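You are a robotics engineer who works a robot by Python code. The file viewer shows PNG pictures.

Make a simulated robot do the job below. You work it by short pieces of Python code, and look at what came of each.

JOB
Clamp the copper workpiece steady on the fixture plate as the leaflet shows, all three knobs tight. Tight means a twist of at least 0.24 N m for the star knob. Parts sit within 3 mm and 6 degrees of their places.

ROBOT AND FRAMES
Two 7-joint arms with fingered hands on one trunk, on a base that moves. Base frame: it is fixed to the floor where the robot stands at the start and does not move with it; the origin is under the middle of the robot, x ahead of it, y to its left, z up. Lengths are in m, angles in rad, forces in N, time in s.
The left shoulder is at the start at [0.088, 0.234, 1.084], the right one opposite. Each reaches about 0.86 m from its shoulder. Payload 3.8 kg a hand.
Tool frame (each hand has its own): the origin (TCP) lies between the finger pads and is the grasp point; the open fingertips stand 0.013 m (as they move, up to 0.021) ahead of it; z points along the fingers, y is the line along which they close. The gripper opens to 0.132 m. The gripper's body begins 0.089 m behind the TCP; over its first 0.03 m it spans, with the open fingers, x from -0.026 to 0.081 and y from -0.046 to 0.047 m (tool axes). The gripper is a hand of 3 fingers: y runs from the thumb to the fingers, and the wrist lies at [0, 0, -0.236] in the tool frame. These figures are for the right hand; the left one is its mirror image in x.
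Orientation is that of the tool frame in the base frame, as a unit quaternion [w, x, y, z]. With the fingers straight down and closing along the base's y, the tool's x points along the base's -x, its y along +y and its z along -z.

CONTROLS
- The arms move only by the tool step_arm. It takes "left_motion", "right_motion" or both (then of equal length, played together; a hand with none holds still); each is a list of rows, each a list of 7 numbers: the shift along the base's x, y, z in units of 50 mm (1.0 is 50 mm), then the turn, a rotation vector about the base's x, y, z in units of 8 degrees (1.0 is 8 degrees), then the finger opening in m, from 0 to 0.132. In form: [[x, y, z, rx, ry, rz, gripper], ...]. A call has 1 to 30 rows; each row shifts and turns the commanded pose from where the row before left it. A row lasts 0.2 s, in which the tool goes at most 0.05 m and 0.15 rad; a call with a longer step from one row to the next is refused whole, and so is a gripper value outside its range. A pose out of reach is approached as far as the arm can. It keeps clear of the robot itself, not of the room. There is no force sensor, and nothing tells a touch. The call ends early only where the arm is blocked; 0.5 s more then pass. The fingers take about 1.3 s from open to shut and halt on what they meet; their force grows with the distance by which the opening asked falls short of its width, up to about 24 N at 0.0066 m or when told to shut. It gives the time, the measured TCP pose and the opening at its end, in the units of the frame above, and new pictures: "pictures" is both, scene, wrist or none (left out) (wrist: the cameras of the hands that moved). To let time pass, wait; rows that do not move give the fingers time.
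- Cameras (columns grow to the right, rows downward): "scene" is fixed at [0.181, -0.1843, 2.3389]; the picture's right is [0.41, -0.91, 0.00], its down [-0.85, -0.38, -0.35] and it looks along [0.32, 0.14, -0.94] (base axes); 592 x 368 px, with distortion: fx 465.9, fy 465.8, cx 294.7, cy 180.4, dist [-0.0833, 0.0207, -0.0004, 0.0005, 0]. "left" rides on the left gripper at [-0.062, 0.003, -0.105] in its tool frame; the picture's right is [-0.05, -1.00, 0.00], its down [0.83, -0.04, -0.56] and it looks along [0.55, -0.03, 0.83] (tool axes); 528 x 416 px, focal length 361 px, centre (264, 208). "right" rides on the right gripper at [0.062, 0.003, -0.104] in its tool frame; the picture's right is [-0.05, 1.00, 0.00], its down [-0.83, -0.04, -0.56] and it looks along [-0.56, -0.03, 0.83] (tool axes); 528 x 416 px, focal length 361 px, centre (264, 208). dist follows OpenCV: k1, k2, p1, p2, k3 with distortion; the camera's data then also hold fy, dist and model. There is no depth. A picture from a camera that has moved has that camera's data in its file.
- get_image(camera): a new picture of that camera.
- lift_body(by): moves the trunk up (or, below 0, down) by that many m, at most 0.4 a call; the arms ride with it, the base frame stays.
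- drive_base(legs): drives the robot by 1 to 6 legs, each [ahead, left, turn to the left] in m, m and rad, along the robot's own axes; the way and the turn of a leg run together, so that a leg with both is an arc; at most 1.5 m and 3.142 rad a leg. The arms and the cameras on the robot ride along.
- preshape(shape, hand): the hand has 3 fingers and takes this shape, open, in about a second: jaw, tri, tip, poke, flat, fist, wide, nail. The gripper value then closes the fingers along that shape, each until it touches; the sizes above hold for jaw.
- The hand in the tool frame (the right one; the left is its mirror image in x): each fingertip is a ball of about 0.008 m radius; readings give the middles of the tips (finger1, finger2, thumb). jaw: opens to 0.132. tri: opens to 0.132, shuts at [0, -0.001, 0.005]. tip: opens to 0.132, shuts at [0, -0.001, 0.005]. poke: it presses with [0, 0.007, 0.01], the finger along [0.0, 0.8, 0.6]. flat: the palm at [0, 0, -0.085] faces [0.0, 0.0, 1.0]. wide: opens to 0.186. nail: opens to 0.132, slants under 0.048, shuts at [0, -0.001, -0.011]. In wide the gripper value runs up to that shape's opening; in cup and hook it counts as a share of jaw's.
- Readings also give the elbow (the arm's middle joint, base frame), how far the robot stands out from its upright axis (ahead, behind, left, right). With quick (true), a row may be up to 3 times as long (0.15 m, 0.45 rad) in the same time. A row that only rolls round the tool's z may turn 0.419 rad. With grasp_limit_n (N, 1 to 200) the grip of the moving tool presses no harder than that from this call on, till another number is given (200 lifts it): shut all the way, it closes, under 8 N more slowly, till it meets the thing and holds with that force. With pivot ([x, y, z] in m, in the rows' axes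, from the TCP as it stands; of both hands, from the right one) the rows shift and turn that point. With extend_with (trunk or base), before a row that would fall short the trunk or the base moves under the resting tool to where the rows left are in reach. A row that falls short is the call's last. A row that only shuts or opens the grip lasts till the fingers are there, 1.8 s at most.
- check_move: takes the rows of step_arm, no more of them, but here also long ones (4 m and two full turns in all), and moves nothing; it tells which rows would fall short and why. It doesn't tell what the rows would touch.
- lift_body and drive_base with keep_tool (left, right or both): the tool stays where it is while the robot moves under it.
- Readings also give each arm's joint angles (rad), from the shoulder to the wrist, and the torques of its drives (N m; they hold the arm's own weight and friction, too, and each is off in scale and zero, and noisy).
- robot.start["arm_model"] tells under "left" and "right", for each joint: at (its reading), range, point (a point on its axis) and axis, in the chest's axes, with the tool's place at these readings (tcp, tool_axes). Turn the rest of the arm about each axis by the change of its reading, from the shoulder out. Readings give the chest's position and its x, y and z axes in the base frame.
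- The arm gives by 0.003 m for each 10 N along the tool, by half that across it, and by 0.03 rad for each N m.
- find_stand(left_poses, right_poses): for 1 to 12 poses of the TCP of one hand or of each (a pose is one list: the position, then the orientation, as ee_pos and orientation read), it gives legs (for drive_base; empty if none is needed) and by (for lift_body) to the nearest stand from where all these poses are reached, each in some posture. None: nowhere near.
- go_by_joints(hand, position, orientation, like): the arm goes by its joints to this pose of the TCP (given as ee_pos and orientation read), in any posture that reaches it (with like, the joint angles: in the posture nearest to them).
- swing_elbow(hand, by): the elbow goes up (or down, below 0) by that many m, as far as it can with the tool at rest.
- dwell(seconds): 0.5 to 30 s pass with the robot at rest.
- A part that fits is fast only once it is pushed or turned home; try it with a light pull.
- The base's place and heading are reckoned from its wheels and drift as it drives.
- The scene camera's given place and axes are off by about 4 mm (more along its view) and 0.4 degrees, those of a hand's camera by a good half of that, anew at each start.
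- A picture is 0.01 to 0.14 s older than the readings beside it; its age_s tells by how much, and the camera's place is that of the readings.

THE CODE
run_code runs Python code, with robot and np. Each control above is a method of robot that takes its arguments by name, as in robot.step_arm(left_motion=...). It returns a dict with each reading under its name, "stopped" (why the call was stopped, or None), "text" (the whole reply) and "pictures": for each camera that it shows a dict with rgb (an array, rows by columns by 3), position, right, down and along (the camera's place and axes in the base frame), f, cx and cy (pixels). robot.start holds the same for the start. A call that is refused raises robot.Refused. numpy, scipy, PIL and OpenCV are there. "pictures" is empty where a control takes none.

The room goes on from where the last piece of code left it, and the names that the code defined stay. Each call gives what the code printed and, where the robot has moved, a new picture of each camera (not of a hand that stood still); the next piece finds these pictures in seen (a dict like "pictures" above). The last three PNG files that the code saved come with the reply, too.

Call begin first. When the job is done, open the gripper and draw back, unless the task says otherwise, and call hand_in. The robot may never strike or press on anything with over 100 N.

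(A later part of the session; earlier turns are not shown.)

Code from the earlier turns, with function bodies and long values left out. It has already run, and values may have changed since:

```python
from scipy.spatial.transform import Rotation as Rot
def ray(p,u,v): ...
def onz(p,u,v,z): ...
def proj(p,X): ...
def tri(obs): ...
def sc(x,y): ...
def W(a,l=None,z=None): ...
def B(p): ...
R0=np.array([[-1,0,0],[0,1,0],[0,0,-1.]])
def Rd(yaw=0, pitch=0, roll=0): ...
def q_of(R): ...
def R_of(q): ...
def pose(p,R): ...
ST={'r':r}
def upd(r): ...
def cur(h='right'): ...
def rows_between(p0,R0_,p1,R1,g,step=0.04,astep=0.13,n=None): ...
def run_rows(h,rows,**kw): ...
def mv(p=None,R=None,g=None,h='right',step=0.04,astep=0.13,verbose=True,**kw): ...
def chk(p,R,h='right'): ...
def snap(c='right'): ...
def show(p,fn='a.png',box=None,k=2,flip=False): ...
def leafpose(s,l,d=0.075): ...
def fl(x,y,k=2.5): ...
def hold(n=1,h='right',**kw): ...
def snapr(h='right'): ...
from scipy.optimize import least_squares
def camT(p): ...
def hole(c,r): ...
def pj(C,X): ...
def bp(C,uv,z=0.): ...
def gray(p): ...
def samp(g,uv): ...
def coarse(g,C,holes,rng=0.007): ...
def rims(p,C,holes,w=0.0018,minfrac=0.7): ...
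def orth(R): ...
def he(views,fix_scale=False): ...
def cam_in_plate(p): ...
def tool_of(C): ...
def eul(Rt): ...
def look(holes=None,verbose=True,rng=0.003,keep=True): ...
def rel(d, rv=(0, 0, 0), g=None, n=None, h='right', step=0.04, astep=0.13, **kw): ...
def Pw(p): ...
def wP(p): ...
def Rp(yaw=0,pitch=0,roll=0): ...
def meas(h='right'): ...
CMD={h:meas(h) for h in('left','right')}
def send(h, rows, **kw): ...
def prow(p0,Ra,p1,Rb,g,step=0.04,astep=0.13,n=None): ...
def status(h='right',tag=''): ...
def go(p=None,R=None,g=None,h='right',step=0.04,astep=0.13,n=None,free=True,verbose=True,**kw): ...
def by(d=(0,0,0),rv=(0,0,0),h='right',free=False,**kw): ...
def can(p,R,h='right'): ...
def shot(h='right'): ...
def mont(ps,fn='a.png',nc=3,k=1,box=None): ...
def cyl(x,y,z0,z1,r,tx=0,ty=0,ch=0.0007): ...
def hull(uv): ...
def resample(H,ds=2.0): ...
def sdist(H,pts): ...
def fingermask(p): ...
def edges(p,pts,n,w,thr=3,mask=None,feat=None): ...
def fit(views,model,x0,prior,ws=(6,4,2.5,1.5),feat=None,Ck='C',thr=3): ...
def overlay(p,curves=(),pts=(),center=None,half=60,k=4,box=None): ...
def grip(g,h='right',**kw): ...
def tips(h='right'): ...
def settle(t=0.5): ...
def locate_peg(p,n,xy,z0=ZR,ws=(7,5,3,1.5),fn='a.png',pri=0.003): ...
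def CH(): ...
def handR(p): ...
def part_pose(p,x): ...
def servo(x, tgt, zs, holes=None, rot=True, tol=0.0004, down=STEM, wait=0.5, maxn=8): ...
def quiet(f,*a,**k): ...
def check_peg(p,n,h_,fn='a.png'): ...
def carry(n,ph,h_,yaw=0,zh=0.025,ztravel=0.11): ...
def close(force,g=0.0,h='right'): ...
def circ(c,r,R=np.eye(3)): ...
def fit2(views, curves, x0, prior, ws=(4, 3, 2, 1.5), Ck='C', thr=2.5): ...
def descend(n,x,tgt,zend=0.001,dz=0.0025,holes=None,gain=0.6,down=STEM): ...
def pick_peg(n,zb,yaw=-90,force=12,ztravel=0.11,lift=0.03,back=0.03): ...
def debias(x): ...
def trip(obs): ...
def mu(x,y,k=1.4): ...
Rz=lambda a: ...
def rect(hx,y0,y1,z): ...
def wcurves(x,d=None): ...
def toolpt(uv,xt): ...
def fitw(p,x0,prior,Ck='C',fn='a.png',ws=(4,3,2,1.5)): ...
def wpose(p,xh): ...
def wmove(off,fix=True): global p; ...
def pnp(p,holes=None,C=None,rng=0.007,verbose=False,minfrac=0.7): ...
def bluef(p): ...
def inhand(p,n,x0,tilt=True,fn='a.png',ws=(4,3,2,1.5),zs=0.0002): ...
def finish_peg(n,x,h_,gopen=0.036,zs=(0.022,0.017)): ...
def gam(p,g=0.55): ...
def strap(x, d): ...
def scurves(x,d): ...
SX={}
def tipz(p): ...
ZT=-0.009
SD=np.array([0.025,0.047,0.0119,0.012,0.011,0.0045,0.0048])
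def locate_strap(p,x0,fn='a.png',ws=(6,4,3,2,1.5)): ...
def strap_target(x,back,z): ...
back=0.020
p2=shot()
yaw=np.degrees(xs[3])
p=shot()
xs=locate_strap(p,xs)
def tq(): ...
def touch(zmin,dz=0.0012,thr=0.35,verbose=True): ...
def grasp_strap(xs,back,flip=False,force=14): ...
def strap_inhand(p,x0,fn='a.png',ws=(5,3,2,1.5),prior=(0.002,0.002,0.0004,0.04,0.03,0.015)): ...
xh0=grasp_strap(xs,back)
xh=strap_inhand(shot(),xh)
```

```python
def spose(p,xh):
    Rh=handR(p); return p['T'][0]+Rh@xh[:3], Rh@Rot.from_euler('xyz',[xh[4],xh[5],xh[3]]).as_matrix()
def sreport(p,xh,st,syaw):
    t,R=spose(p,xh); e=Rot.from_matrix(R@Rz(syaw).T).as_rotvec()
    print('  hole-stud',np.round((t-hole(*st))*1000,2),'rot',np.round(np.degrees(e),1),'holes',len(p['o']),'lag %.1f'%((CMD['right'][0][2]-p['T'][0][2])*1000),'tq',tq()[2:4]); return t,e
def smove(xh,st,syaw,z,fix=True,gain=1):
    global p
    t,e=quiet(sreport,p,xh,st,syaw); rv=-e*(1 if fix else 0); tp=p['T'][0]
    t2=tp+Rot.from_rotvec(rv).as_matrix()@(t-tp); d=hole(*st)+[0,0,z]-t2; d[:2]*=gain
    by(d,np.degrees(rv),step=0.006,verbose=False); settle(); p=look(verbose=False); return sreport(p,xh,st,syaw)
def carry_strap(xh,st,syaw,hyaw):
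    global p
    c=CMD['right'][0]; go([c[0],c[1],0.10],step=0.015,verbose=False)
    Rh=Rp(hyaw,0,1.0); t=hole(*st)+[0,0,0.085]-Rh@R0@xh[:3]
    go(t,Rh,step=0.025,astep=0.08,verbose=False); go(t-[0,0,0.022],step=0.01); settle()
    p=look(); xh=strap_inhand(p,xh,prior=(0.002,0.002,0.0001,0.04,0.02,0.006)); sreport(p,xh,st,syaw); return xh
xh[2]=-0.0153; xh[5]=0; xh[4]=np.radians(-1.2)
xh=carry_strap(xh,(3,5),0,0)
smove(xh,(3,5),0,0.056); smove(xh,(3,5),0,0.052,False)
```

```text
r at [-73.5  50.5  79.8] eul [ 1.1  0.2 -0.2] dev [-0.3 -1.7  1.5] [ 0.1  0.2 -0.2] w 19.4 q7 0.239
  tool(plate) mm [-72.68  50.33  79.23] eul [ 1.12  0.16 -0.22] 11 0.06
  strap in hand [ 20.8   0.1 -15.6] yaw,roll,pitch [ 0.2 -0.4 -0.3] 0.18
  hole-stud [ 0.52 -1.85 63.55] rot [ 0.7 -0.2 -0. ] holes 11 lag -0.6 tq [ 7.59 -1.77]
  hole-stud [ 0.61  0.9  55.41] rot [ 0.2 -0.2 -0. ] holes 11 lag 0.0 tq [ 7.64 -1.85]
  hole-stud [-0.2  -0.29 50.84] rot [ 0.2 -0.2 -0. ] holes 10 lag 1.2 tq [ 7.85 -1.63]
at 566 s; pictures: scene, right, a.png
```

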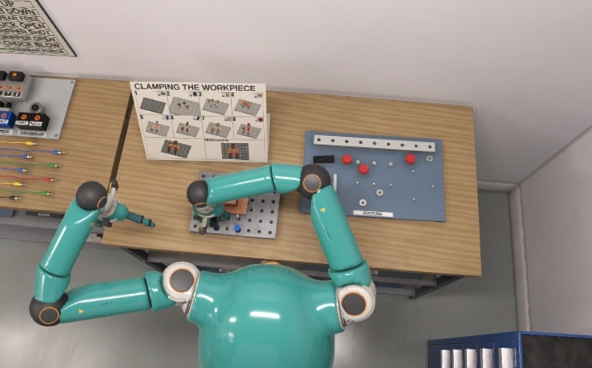

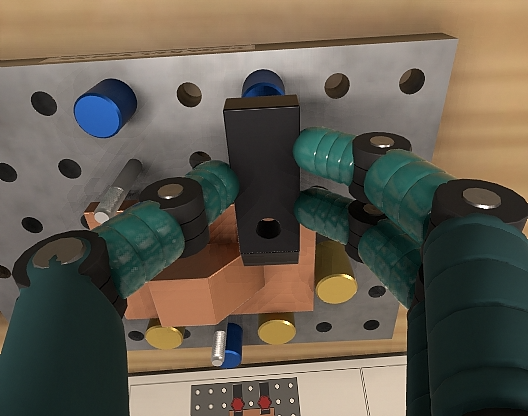

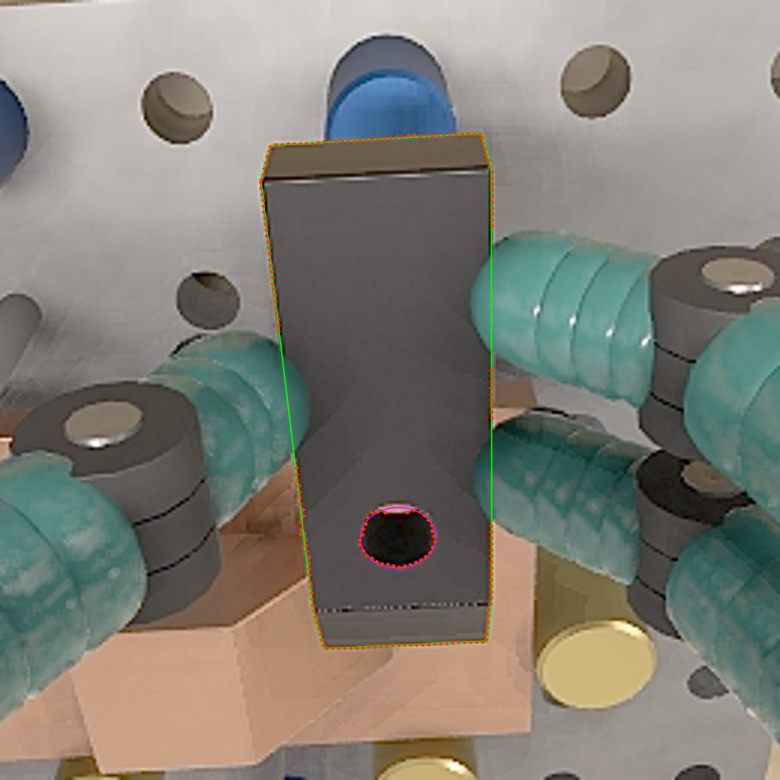

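```python
def sdescend(xh,st,syaw,zs):
    global p
    log=[]; t0=tq(); xr=quiet(strap_inhand,p,xh,fn=None,ws=(3,2,1.5))
    for z in zs:
        smove(xh,st,syaw,z/1000,False,gain=0.6)
        x2=quiet(strap_inhand,p,xr,fn=None,ws=(4,2,1.5),prior=(0.002,0.002,0.001,0.04,0.03,0.05)); log.append(p)
        d=x2-xr; print('      shift',np.round(d[:3]*1000,1),np.round(np.degrees(d[3:]),1))
        if tq()[2]-t0[2]<-0.9 or np.linalg.norm(d[:3])>0.002 or abs(d[5])>np.radians(3): print('held up'); mont([l['ov'] for l in log[-3:]],nc=3,k=0.6); return False
        t0=0.6*t0+0.4*tq()
    mont([l['ov'] for l in log[-6:]],nc=3,k=0.6); return True
ok=sdescend(xh,(3,5),0,[48.5,46.5,44,40,36,32,28.5,26.5])
```

```text
hole-stud [ 0.84 -0.12 49.31] rot [ 0.2 -0.2 -0. ] holes 10 lag 0.4 tq [ 7.54 -1.83]
      shift [-0. -0.  0.] [-0. -0. -0.]
  hole-stud [-0.28  0.85 45.16] rot [ 0.2 -0.2 -0.1] holes 9 lag 1.7 tq [ 7.6  -1.72]
      shift [-0.1  0.  -0.4] [ 0.2 -0.5  0.5]
  hole-stud [-0.18  0.87 43.6 ] rot [ 0.2 -0.2 -0. ] holes 9 lag 2.1 tq [ 7.8  -2.08]
      shift [-0.2 -0.  -0.5] [ 0.1 -0.8  0.9]
  hole-stud [-0.2   0.39 40.94] rot [ 0.2 -0.2 -0. ] holes 9 lag 1.2 tq [ 7.65 -1.91]
      shift [-0.1 -0.  -0.6] [ 0.2 -0.8  0.9]
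  hole-stud [-0.57  0.27 36.04] rot [ 0.2 -0.2 -0. ] holes 9 lag 1.2 tq [ 7.67 -1.78]
      shift [ 0.2  0.  -0.1] [ 0.2 -0.7 -0.2]
  hole-stud [-0.36 -0.73 31.42] rot [ 0.2 -0.2 -0. ] holes 8 lag 1.7 tq [ 7.54 -1.79]
      shift [-0.1 -0.  -0.3] [ 0.2 -0.8  0.9]
  hole-stud [ 0.62 -0.5  28.55] rot [ 0.2 -0.2 -0. ] holes 7 lag 1.7 tq [ 7.57 -2.03]
      shift [-0.2 -0.1 -0.2] [ 0.  -0.7  0.9]
  hole-stud [-0.23 -0.46 26.  ] rot [ 0.2 -0.2 -0. ] holes 7 lag 2.2 tq [ 7.6 -1.5]
      shift [ 0.   0.  -0.2] [ 0.2 -0.5  0.5]
at 574 s; pictures: scene, right, a.png
```

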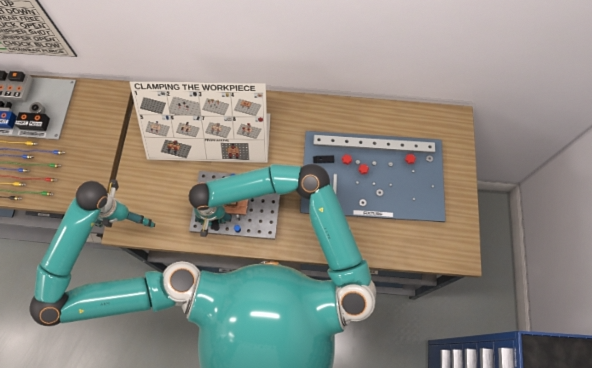

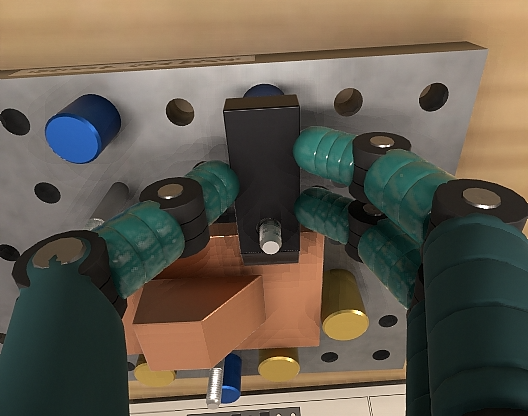

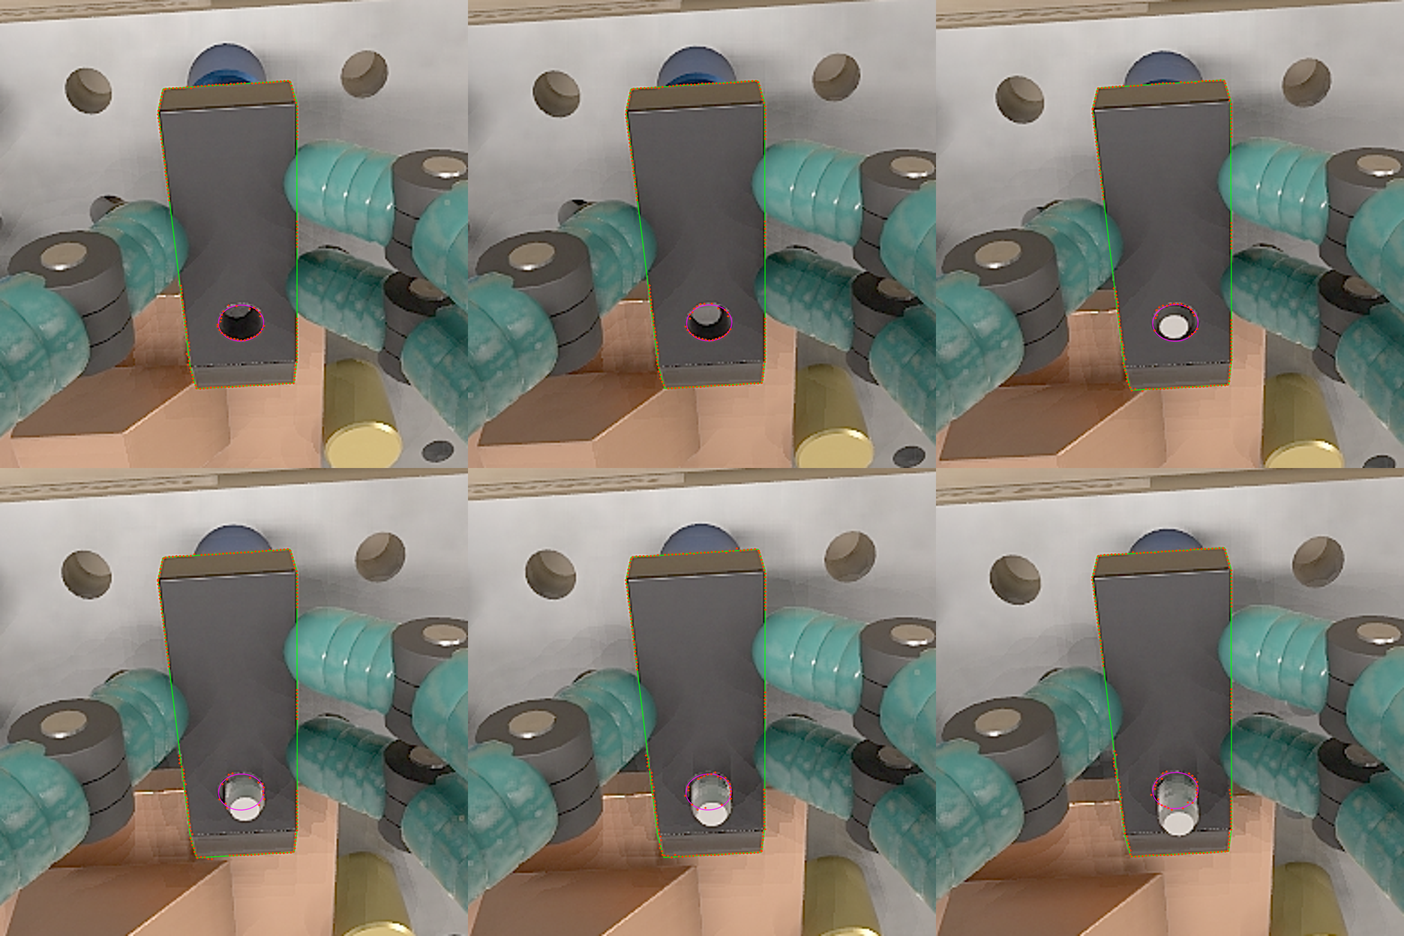

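```python
def locate_on_plate(p,st,syaw,fn='b.png'):
    q=gam(p); q['fm']=fingermask(p); H_=hole(*st)
    cv_=lambda x:scurves(x,SD)[:1]
    x,E,m=fit2([q],cv_,[H_[0],H_[1],0.025,np.radians(syaw)],[0.001,0.001,0.0003,0.03],ws=(4,3,2,1.5))
    cs=[hull(pj(p['C'],X)) for X,_ in cv_(x)]; p['ov']=overlay(q,cs,E[0],cs[0].mean(0),half=110,k=3)
    if fn: show(p['ov'],fn,k=1)
    print('  strap on',st,np.round((x[:3]-H_)*1000,1),'yaw',round(np.degrees(x[3]),1),round(m,2)); return x
def release_strap(xh,st,syaw,gopen=0.032):
    global p
    smove(xh,st,syaw,0.0243,False,gain=0.6)
    grip(gopen); hold(2); by([0,0,0.03],step=0.008,verbose=False)
    c=CMD['right'][0]; go([c[0],c[1],0.10],g=0.08,step=0.02,verbose=False); settle(1)
    p=look(); return locate_on_plate(p,st,syaw)
release_strap(xh,(3,5),0)
xs=SX['B'][:4].copy(); back=0.030; yaw=np.degrees(xs[3])-180
go(strap_target(xs,back,0.10),Rp(yaw),g=0.034); settle(0.8); p=shot(); xs=locate_strap(p,xs)
print('knob',bp(p['C'],(226,262),0.02))
```

```text
hole-stud [-0.24  0.56 24.51] rot [ 0.2 -0.2 -0. ] holes 7 lag 2.0 tq [ 7.66 -1.64]
  tool(plate) mm [-73.17  51.42  97.94] eul [ 0.62  0.1  -0.23] 17 0.06
  strap on (3, 5) [-0.5  0.6 24.5] yaw -0.1 0.16
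 r at [ 189.5 -293.5   99.1] eul [  0.2   0.1 -83.5] dev [ 2.2  3.6 -0.9] [ 0.1 -0.2  0.2] w 33.3 q7 0.75
  strap [ 183.9 -257.3   15. ] 96.5 0.12
knob [ 0.17   -0.4009  0.02  ]
at 584 s; pictures: scene, right, b.png, a.png
```

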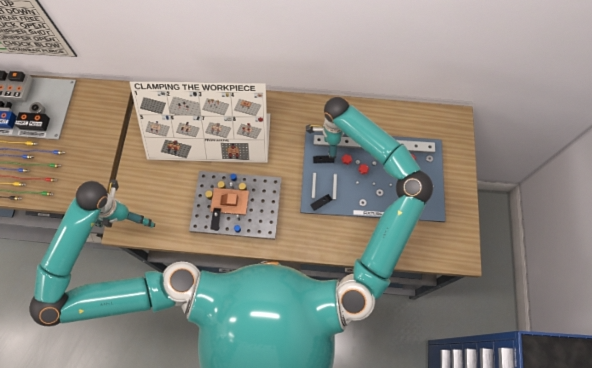

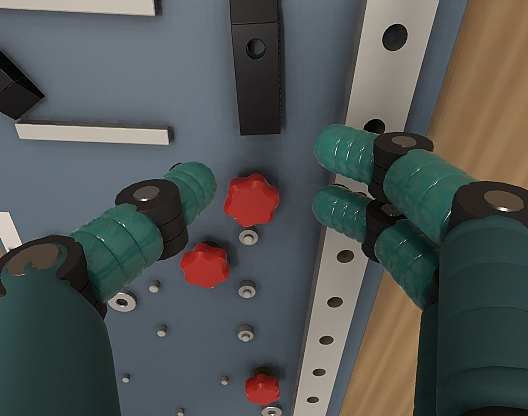

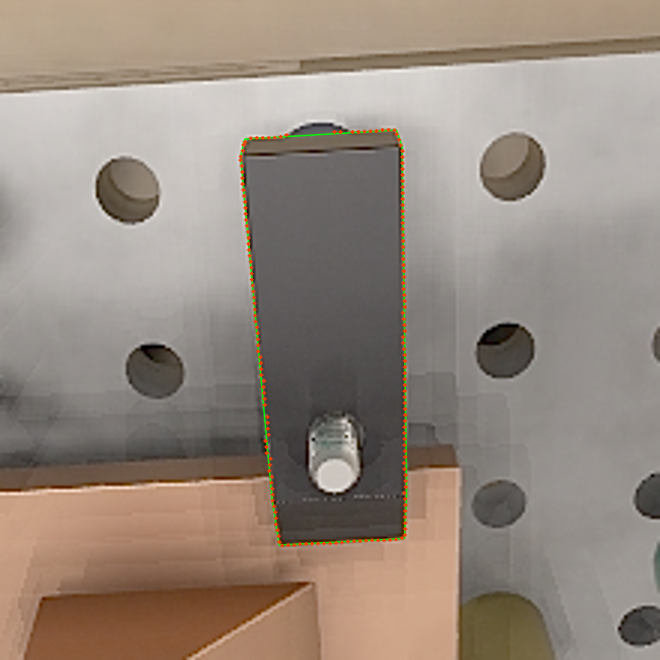

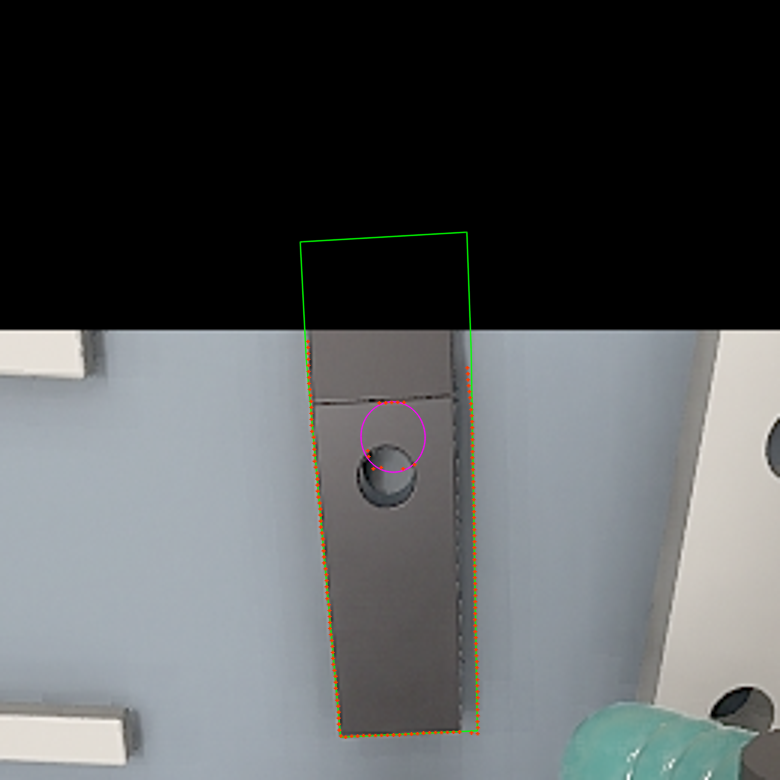

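```python
def fit2(views,curves,x0,prior,ws=(4,3,2,1.5),Ck='C',thr=2.5,feat=None):
    x0=np.array(x0,float); x=x0.copy(); prior=np.array(prior,float)
    for p in views:
        if 'fm' not in p: p['fm']=fingermask(p)
    for w in ws:
        E=[]
        for p in views:
            Ep=[]
            for X,sel in curves(x):
                pts,n=resample(hull(pj(p[Ck],X)))
                if sel is not None: m=sel(pts,n); pts,n=pts[m],n[m]
                Ep.append(edges(p,pts,n,w,thr=thr,mask=p['fm'],feat=feat) if len(pts) else np.zeros((0,2)))
            E.append(Ep)
        def f(y):
            cs=curves(x0+y*prior)
            return np.r_[np.concatenate([sdist(hull(pj(p[Ck],X)),e) for p,Ep in zip(views,E) for (X,_),e in zip(cs,Ep)]),np.tile(y*0.05,100)]
        s=least_squares(f,(x-x0)/prior,loss='soft_l1' if w>3 else 'cauchy',f_scale=0.5); x=x0+s.x*prior
    return x,E,np.median(np.abs(s.fun[:-100*len(x)]))
ZT=-0.0082
def darkf(p): return -60*np.log(p['rgb'].astype(float)[...,2]+10)
def locate_strap(p,x0,fn='a.png',ws=(6,4,3,2,1.5)):
    q=gam(p); q['fm']=fingermask(p)
    cv_=lambda x:scurves([x[0],x[1],ZT,x[2]],SD)
    x,E,m=fit2([q],cv_,[x0[0],x0[1],x0[3]],[0.002,0.002,0.02],ws=ws,feat=darkf)
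    cs=[hull(pj(p['C'],X)) for X,_ in cv_(x)]; p['ov']=overlay(q,cs,E[0],cs[0].mean(0),half=130,k=3)
    if fn: show(p['ov'],fn,k=1)
    x=np.array([x[0],x[1],ZT,x[2]])
    print('  strap',np.round(x[:3]*1000,1),round(np.degrees(x[3]),1),round(m,2)); return x
xs=locate_strap(p,SX['B'][:4],fn='b.png')
go(strap_target(xs,back,0.032),step=0.02); settle(); p=shot(); xs=locate_strap(p,xs)
```

```text
strap [ 183.  -267.    -8.2] 96.3 0.28
 r at [ 186.4 -297.7   27.8] eul [  0.1   0.1 -83.3] dev [ 0.  -0.9 -4.2] [ 0.  -0.1  0.3] w 33.3 q7 0.787
  strap [ 183.1 -266.8   -8.2] 96.3 0.38
at 586 s; pictures: scene, right, b.png, a.png
```

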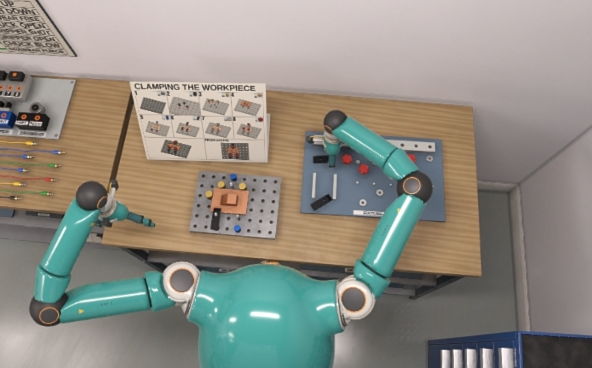

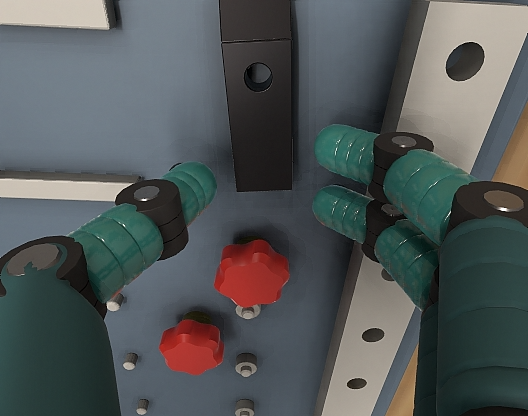

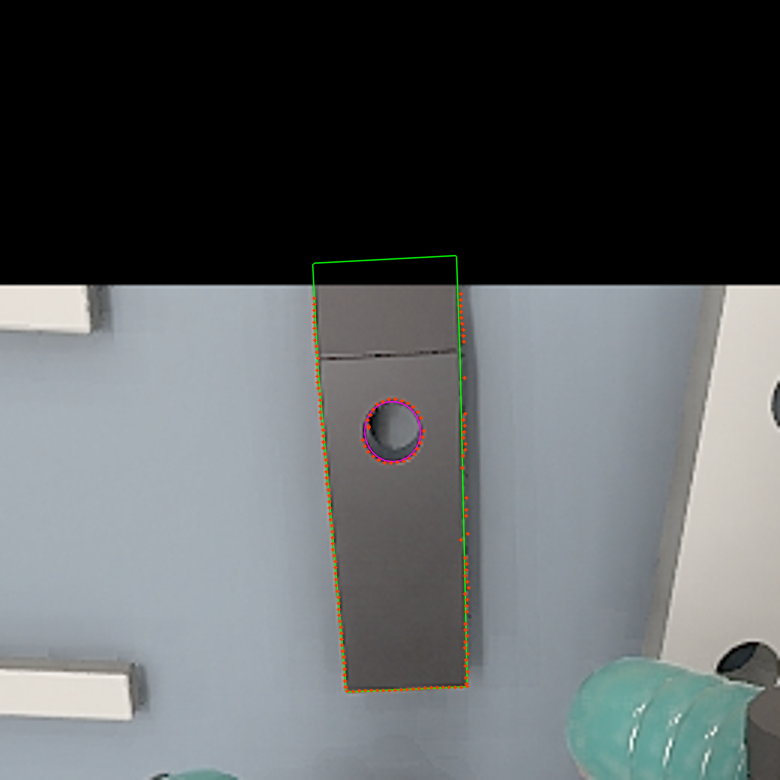

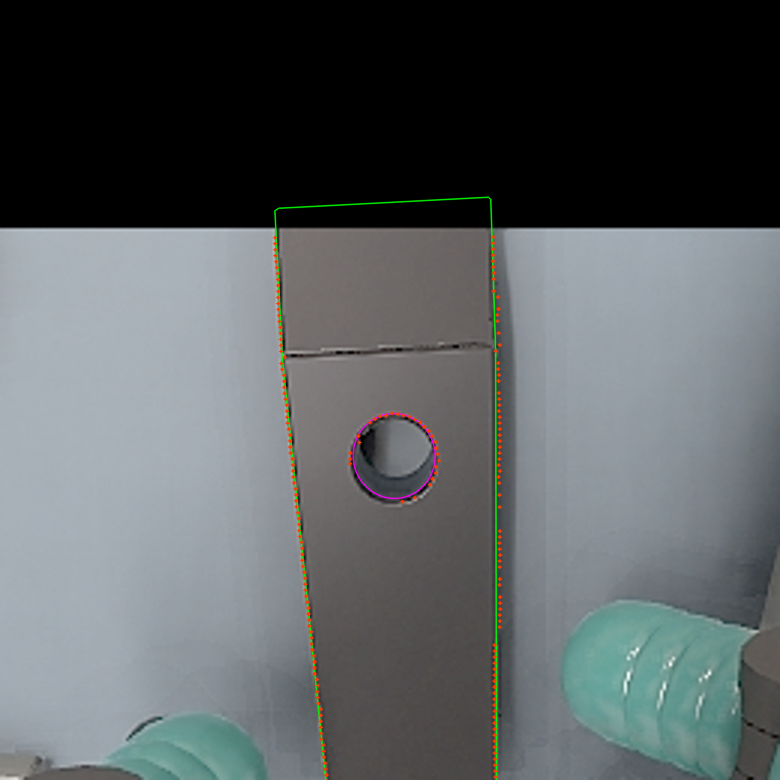

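```python
SD[6]=0.005
def grasp_strap(xs,back,flip=False,force=14):
    yaw=np.degrees(xs[3])+(180 if flip else 0); yaw=(yaw+180)%360-180
    go(strap_target(xs,back,0.016),Rp(yaw,0,1.5),step=0.008,free=False); settle()
    p=shot(); xs=locate_strap(p,xs,fn=None,ws=(4,3,2,1.5))
    d=strap_target(xs,back,0.009)-p['T'][0]; by(d*[0.7,0.7,1]); settle()
    hit=touch(CMD['right'][0][2]-0.006); print('touch',hit)
    by([0,0,0.0006],verbose=False); settle()
    p0=shot(); xs=locate_strap(p0,xs,fn=None,ws=(4,3,2,1.5))
    close(force); p1=shot()
    by([0,0,0.01],step=0.004,verbose=False); settle(); p2=shot()
    mont([p0,p1,p2],'c.png',nc=3,k=1.6,box=(120,0,420,300))
    Rh=handR(p0); t=Rh.T@(xs[:3]-p0['T'][0]); e=Rot.from_matrix(Rh.T@Rot.from_euler('z',xs[3]).as_matrix()).as_euler('xyz')
    return np.r_[t,e[2],e[0],e[1]]
xh0=grasp_strap(xs,back,flip=True,force=16); print(xh0)
xh0[2]=-0.0145
xh=strap_inhand(shot(),xh0,prior=(0.002,0.002,0.001,0.04,0.03,0.03))
settle(2); xh=strap_inhand(shot(),xh,prior=(0.002,0.002,0.001,0.04,0.03,0.03))
```

```text
r at [ 185.5 -296.3   14.6] eul [  1.2   0.1 -83.9] dev [-0.9  0.3 -1.4] [ 0.   0.3 -0.2] w 33.3 q7 0.826
  strap [ 183.2 -267.5   -8.2] 96.3 0.25
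 r at [ 187.8 -297.     9.3] eul [  1.2   0.1 -83.9] dev [ 1.4  0.4 -0.4] [ 0.   0.3 -0.2] w 33.3 q7 0.826
   cmd z 8.5 meas 7.2 [-0.36 -0.72  0.16  0.  ]
   cmd z 7.3 meas 6.1 [0.27 0.05 0.05 0.13]
   cmd z 6.1 meas 5.7 [-1.37 -0.66 -0.67  0.32]
touch True
  strap [ 183.5 -267.2   -8.2] 96.3 0.25
  closed w 0.0199 [[12.8, 17.5, 5.3], [-11.9, 18.0, 4.9], [-0.7, -18.2, 4.1]]
[-0.0315 -0.0003 -0.0147 -3.1377  0.0207  0.0006]
  strap in hand [-30.4  -0.3 -16.4] yaw,roll,pitch [-179.4    1.2    1.9] 0.18
  strap in hand [-30.4  -0.3 -16.4] yaw,roll,pitch [-179.5    1.2    2. ] 0.19
at 598 s; pictures: scene, right, c.png, a.png
```

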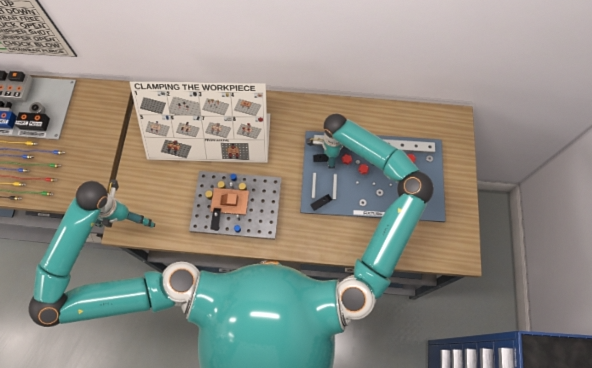

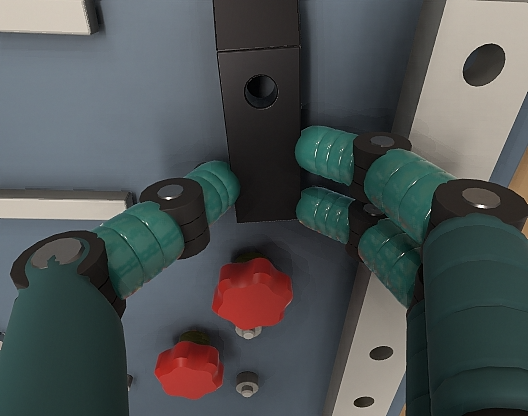

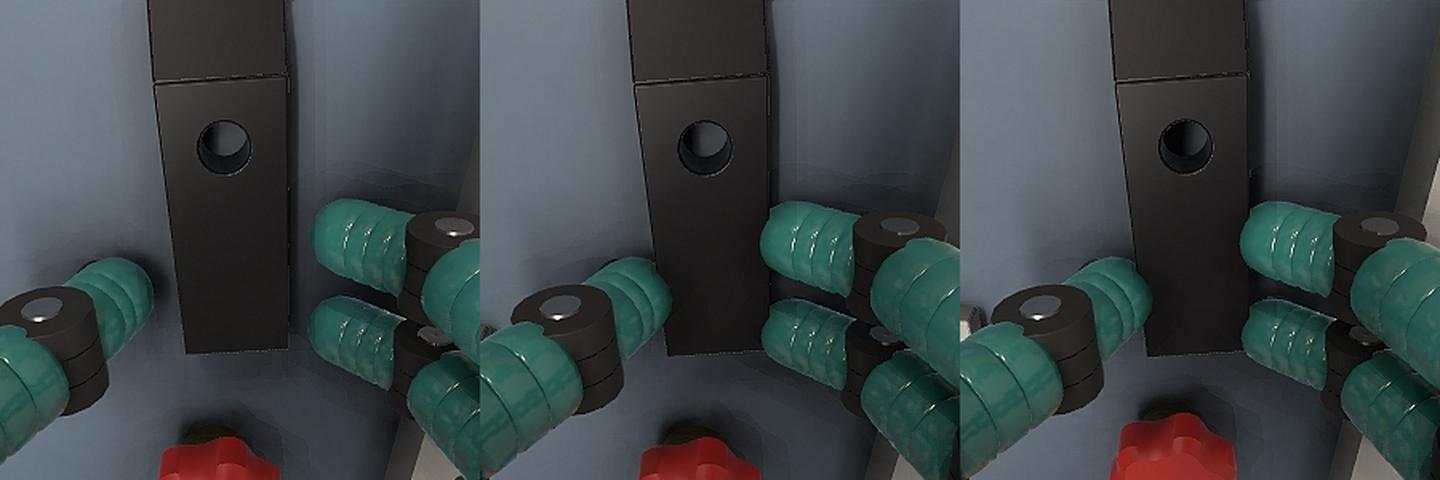

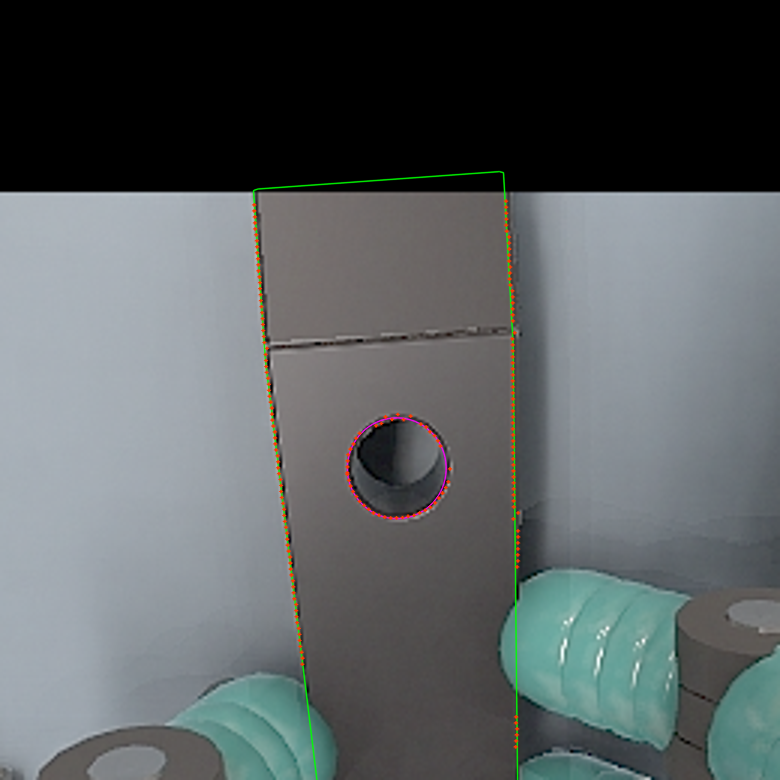

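```python
xh[2]=-0.015; xh[5]=np.radians(0.5); xh[0]=-0.0308
def carry_strap(xh,st,syaw,hyaw):
    global p
    c=CMD['right'][0]; go([c[0],c[1],0.10],step=0.015,verbose=False)
    Rh=Rp(hyaw,0,1.0); t=hole(*st)+[0,0,0.085]-Rh@R0@xh[:3]
    go(t,Rh,step=0.025,astep=0.08,verbose=False); go(t-[0,0,0.02],step=0.01); settle()
    p=look(); xh=strap_inhand(p,xh,prior=(0.002,0.002,0.00005,0.04,0.01,0.002)); sreport(p,xh,st,syaw); return xh
xh=carry_strap(xh,(4,2),180,0)
smove(xh,(4,2),180,0.056); smove(xh,(4,2),180,0.052,False)
show(gam(p),'b.png',box=(164,0,364,200),k=4)
```

```text
r at [84.4 18.  77.8] eul [ 0.9  0.1 -0.1] dev [ 1.1  0.5 -2.2] [-0.   0.1 -0.1] w 19.6 q7 -0.218
  tool(plate) mm [84.73 17.94 78.55] eul [ 0.89  0.05 -0.07] 10 0.04
  strap in hand [-31.   -0.3 -15. ] yaw,roll,pitch [-179.6    0.9    0.7] 0.13
  hole-stud [ 1.22  0.45 63.6 ] rot [-0.  -0.6  0.3] holes 10 lag 1.0 tq [ 6.82 -1.7 ]
  hole-stud [ 0.04 -0.87 56.47] rot [-0.1 -0.2  0.3] holes 10 lag 0.4 tq [ 7.22 -1.44]
  hole-stud [ 0.09  0.22 52.06] rot [-0.1 -0.2  0.3] holes 9 lag 0.4 tq [ 6.97 -1.47]
at 608 s; pictures: scene, right, a.png, b.png
```

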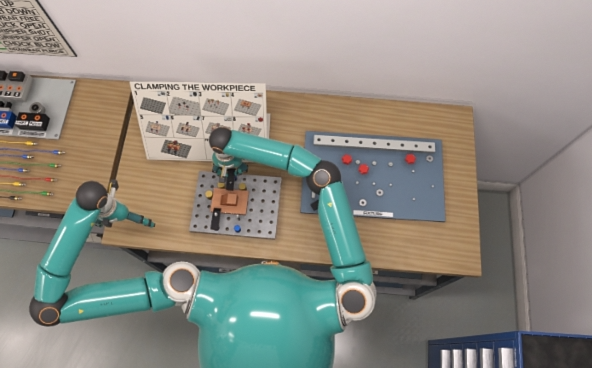

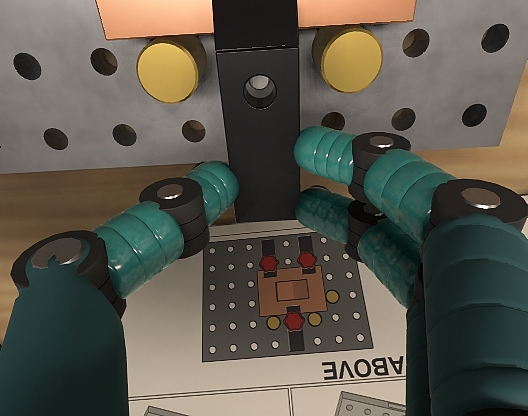

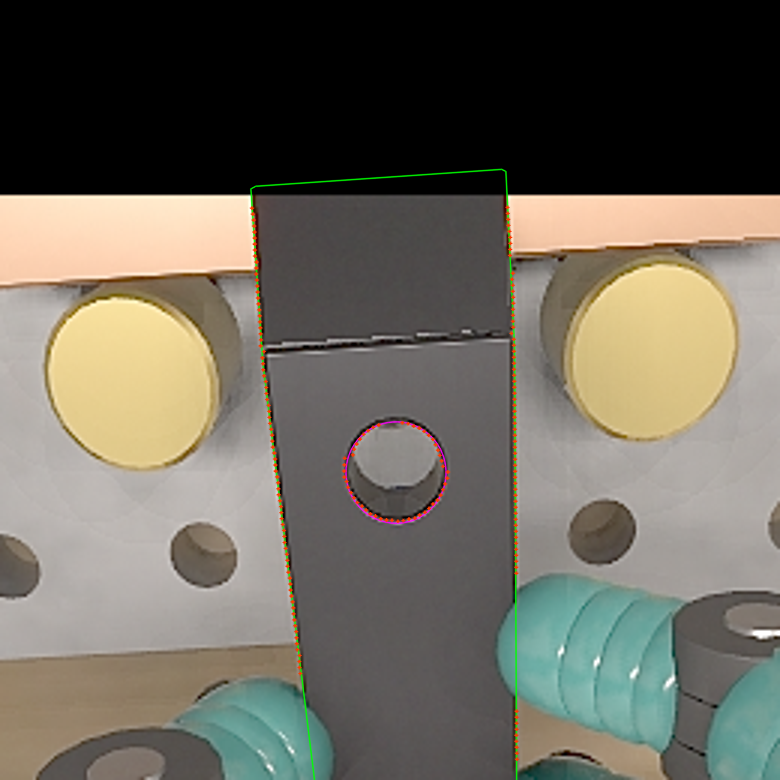

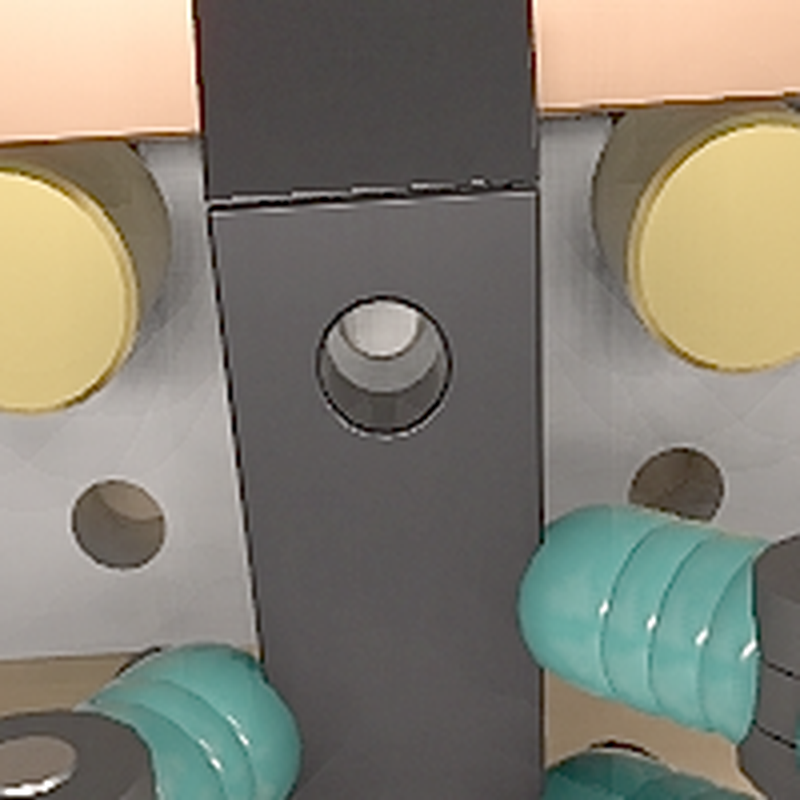

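```python
ok=sdescend(xh,(4,2),180,[48.5,46,43,39,35,31,28.5,26.5])
```

```text
hole-stud [ 0.2   0.24 47.4 ] rot [-0.1 -0.1  0.3] holes 9 lag 1.5 tq [ 7.16 -1.68]
      shift [0.3 0.2 0.3] [ 0.2 -0.8  1.9]
  hole-stud [ 0.31 -0.21 46.84] rot [-0.  -0.1  0.3] holes 9 lag 0.7 tq [ 6.94 -1.64]
      shift [-0.   0.1  0. ] [ 0.1 -0.6  0.1]
  hole-stud [ 0.31 -0.14 43.23] rot [-0.1 -0.1  0.3] holes 8 lag 0.4 tq [ 7.21 -1.61]
      shift [-0.2  0.  -0. ] [-0.  -0.1 -0. ]
  hole-stud [ 0.44 -0.04 38.65] rot [-0.1 -0.2  0.3] holes 7 lag 0.8 tq [ 7.15 -1.42]
      shift [-0.2  0.   0. ] [-0.  -0.1  0.1]
  hole-stud [-0.44 -0.14 36.18] rot [-0.  -0.1  0.3] holes 7 lag -0.4 tq [ 7.08 -1.66]
      shift [-0.1 -0.  -0. ] [-0.   0.2  0. ]
  hole-stud [-0.17 -0.07 30.09] rot [-0.  -0.1  0.3] holes 7 lag 0.5 tq [ 7.33 -1.65]
      shift [0.  0.  0.1] [ 0.   0.1 -0.3]
  hole-stud [ 0.01 -0.02 28.8 ] rot [-0.  -0.2  0.3] holes 7 lag 0.2 tq [ 7.39 -1.62]
      shift [0.  0.  0.1] [ 0.   0.1 -0.3]
  hole-stud [ 0.09  0.07 27.39] rot [-0.  -0.1  0.3] holes 7 lag -0.7 tq [ 7.23 -1.71]
      shift [0.  0.  0.1] [ 0.   0.  -0.3]
at 617 s; pictures: scene, right, a.png
```

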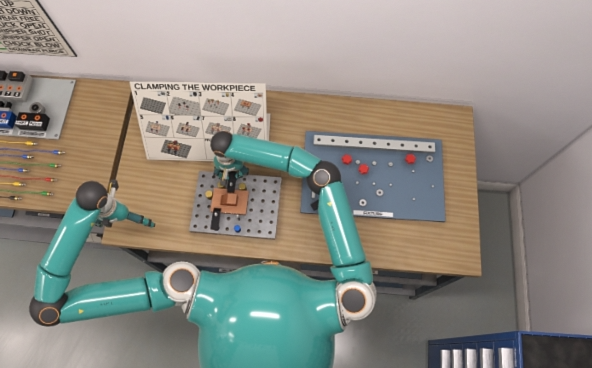

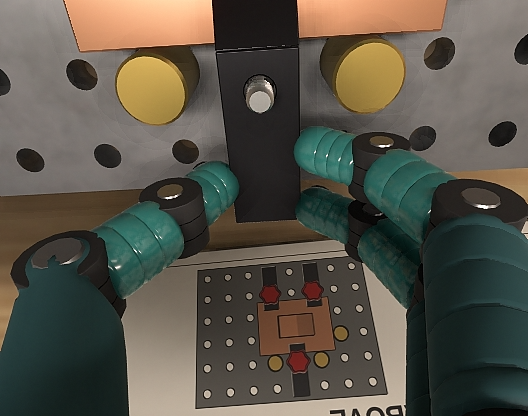

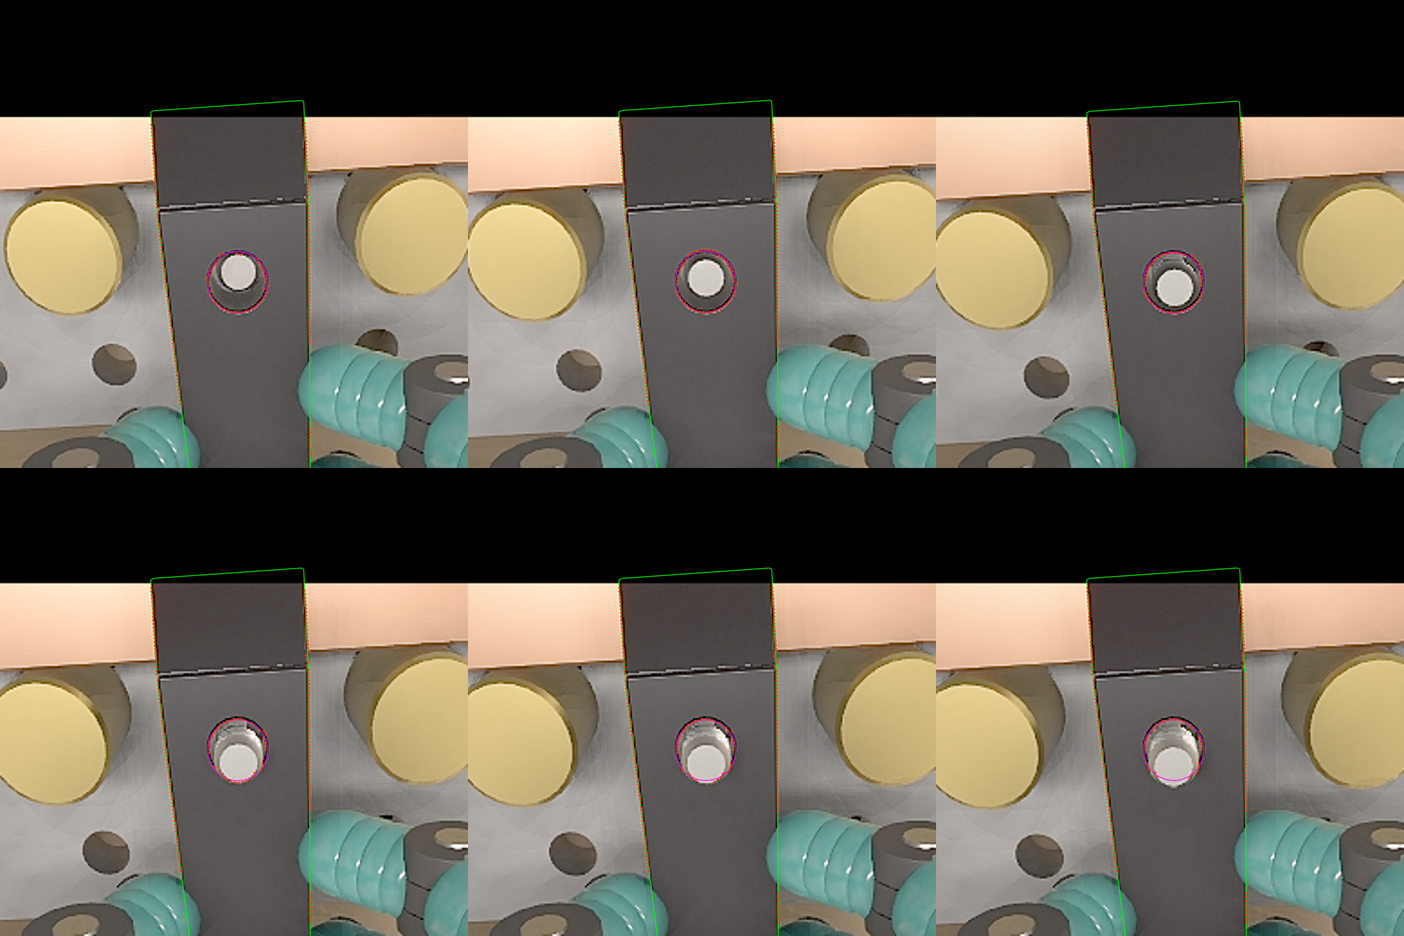

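```python
release_strap(xh,(4,2),180,gopen=0.030)
xs=SX['A'][:4].copy(); back=0.010; yaw=np.degrees(xs[3])+180
go([0.03,-0.2,0.11],Rp(60),g=0.032,verbose=False)
if can(strap_target(xs,back,0.10),Rp(yaw)):
    go(strap_target(xs,back,0.10),Rp(yaw)); go(strap_target(xs,back,0.034),step=0.02); settle(0.8); p=shot(); xs=locate_strap(p,xs)
```

```text
hole-stud [ 0.05  0.07 23.95] rot [-0.  -0.1  0.3] holes 7 lag -0.3 tq [ 7.12 -1.34]
  tool(plate) mm [83.41 18.05 99.28] eul [ 0.89  0.46 -0.07] 11 0.03
  strap on (4, 2) [-0.7 -0.  24.6] yaw 180.2 0.1
every row is in reach
 r at [  32.  -279.5   99.4] eul [ -0.1   0.1 126.9] dev [ 1.2  1.1 -0.6] [ 0.  -0.2  0. ] w 31.6 q7 -2.367
 r at [  32.  -279.4   34.4] eul [ -0.1   0.2 126.7] dev [1.2 1.2 0.4] [-0.1 -0.2 -0.1] w 31.6 q7 -2.34
  strap [  36.4 -288.4   -8.2] -53.0 0.43
at 629 s; pictures: scene, right, b.png, a.png
```

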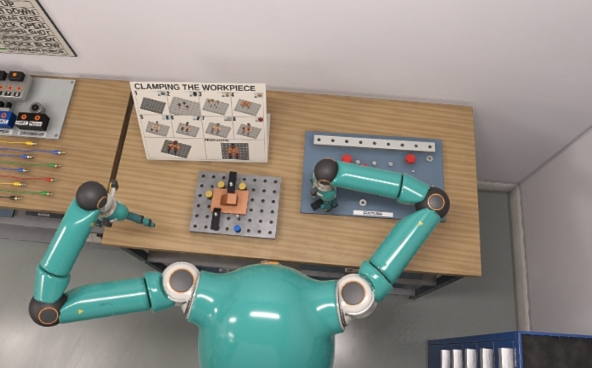

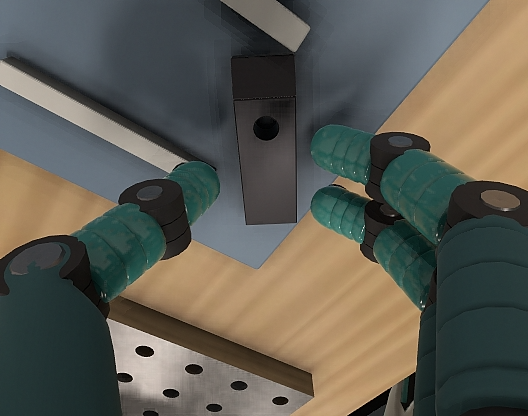

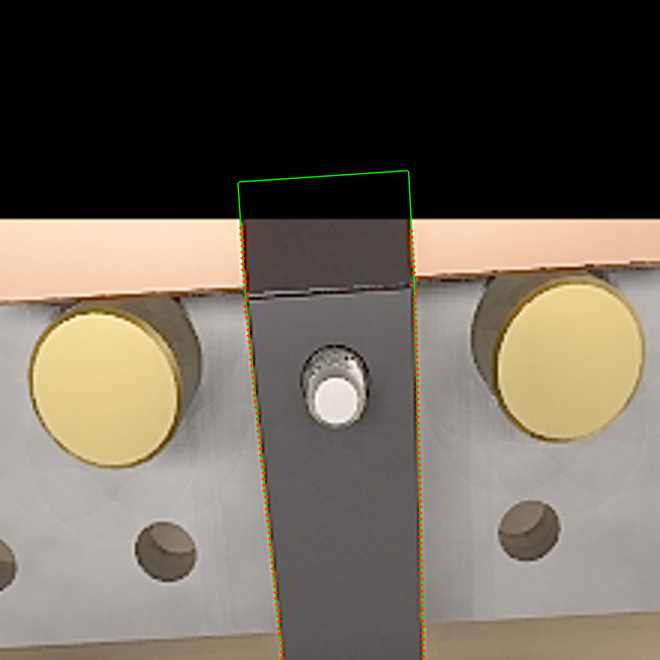

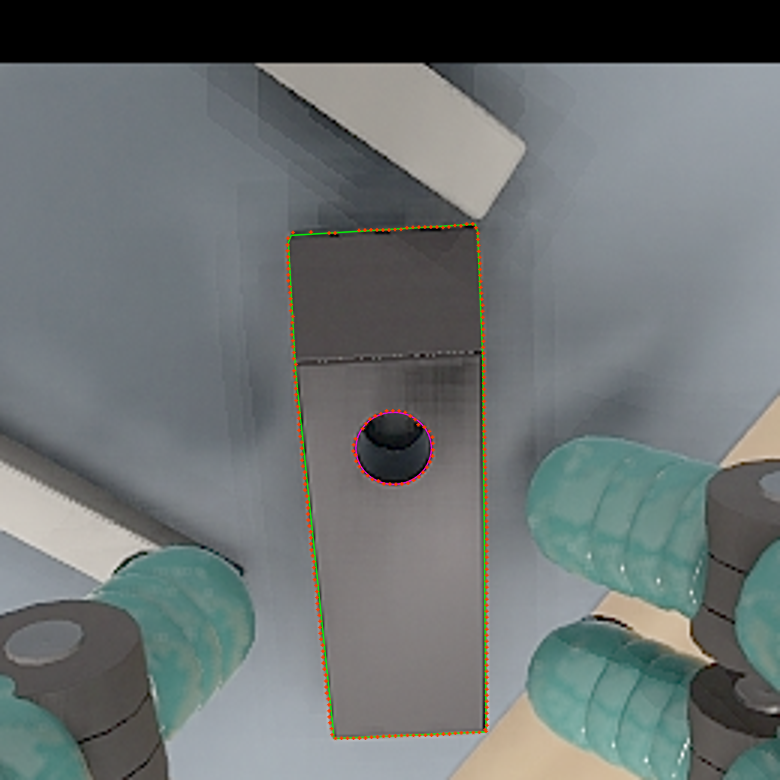

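```python
back=0.008
xh0=grasp_strap(xs,back,flip=True,force=14); print(xh0)
xh0[2]=-0.0148
xh=strap_inhand(shot(),xh0,prior=(0.002,0.002,0.0003,0.04,0.03,0.01))
```

```text
r at [  31.5 -282.4   15.8] eul [  1.7   0.2 127. ] dev [-0.1 -0.4 -0.2] [-0.3  0.1 -0. ] w 31.6 q7 -2.349
  strap [  36.4 -289.3   -8.2] -53.3 0.3
 r at [  30.8 -283.7    7.7] eul [  1.7   0.2 127. ] dev [-1.  -1.8 -1.8] [-0.3  0.1 -0. ] w 31.6 q7 -2.347
   cmd z 8.3 meas 8.1 [-0.4   0.02 -0.35  0.14]
   cmd z 7.1 meas 7.6 [-0.14  0.46 -0.02 -0.2 ]
   cmd z 5.9 meas 6.1 [-0.09 -0.24 -0.2   0.14]
   cmd z 4.7 meas 5.6 [-1.22  0.34 -1.18  0.52]
touch True
  strap [  36.1 -289.3   -8.2] -53.1 0.32
  closed w 0.0201 [[12.0, 17.2, 4.1], [-11.6, 17.5, 4.7], [-0.3, -19.2, 3.2]]
[-0.0076  0.0002 -0.0142  3.1398  0.0277  0.0036]
  strap in hand [ -8.4  -0.4 -13.7] yaw,roll,pitch [180.    2.1  -1.2] 0.19
at 639 s; pictures: scene, right, c.png, a.png
```

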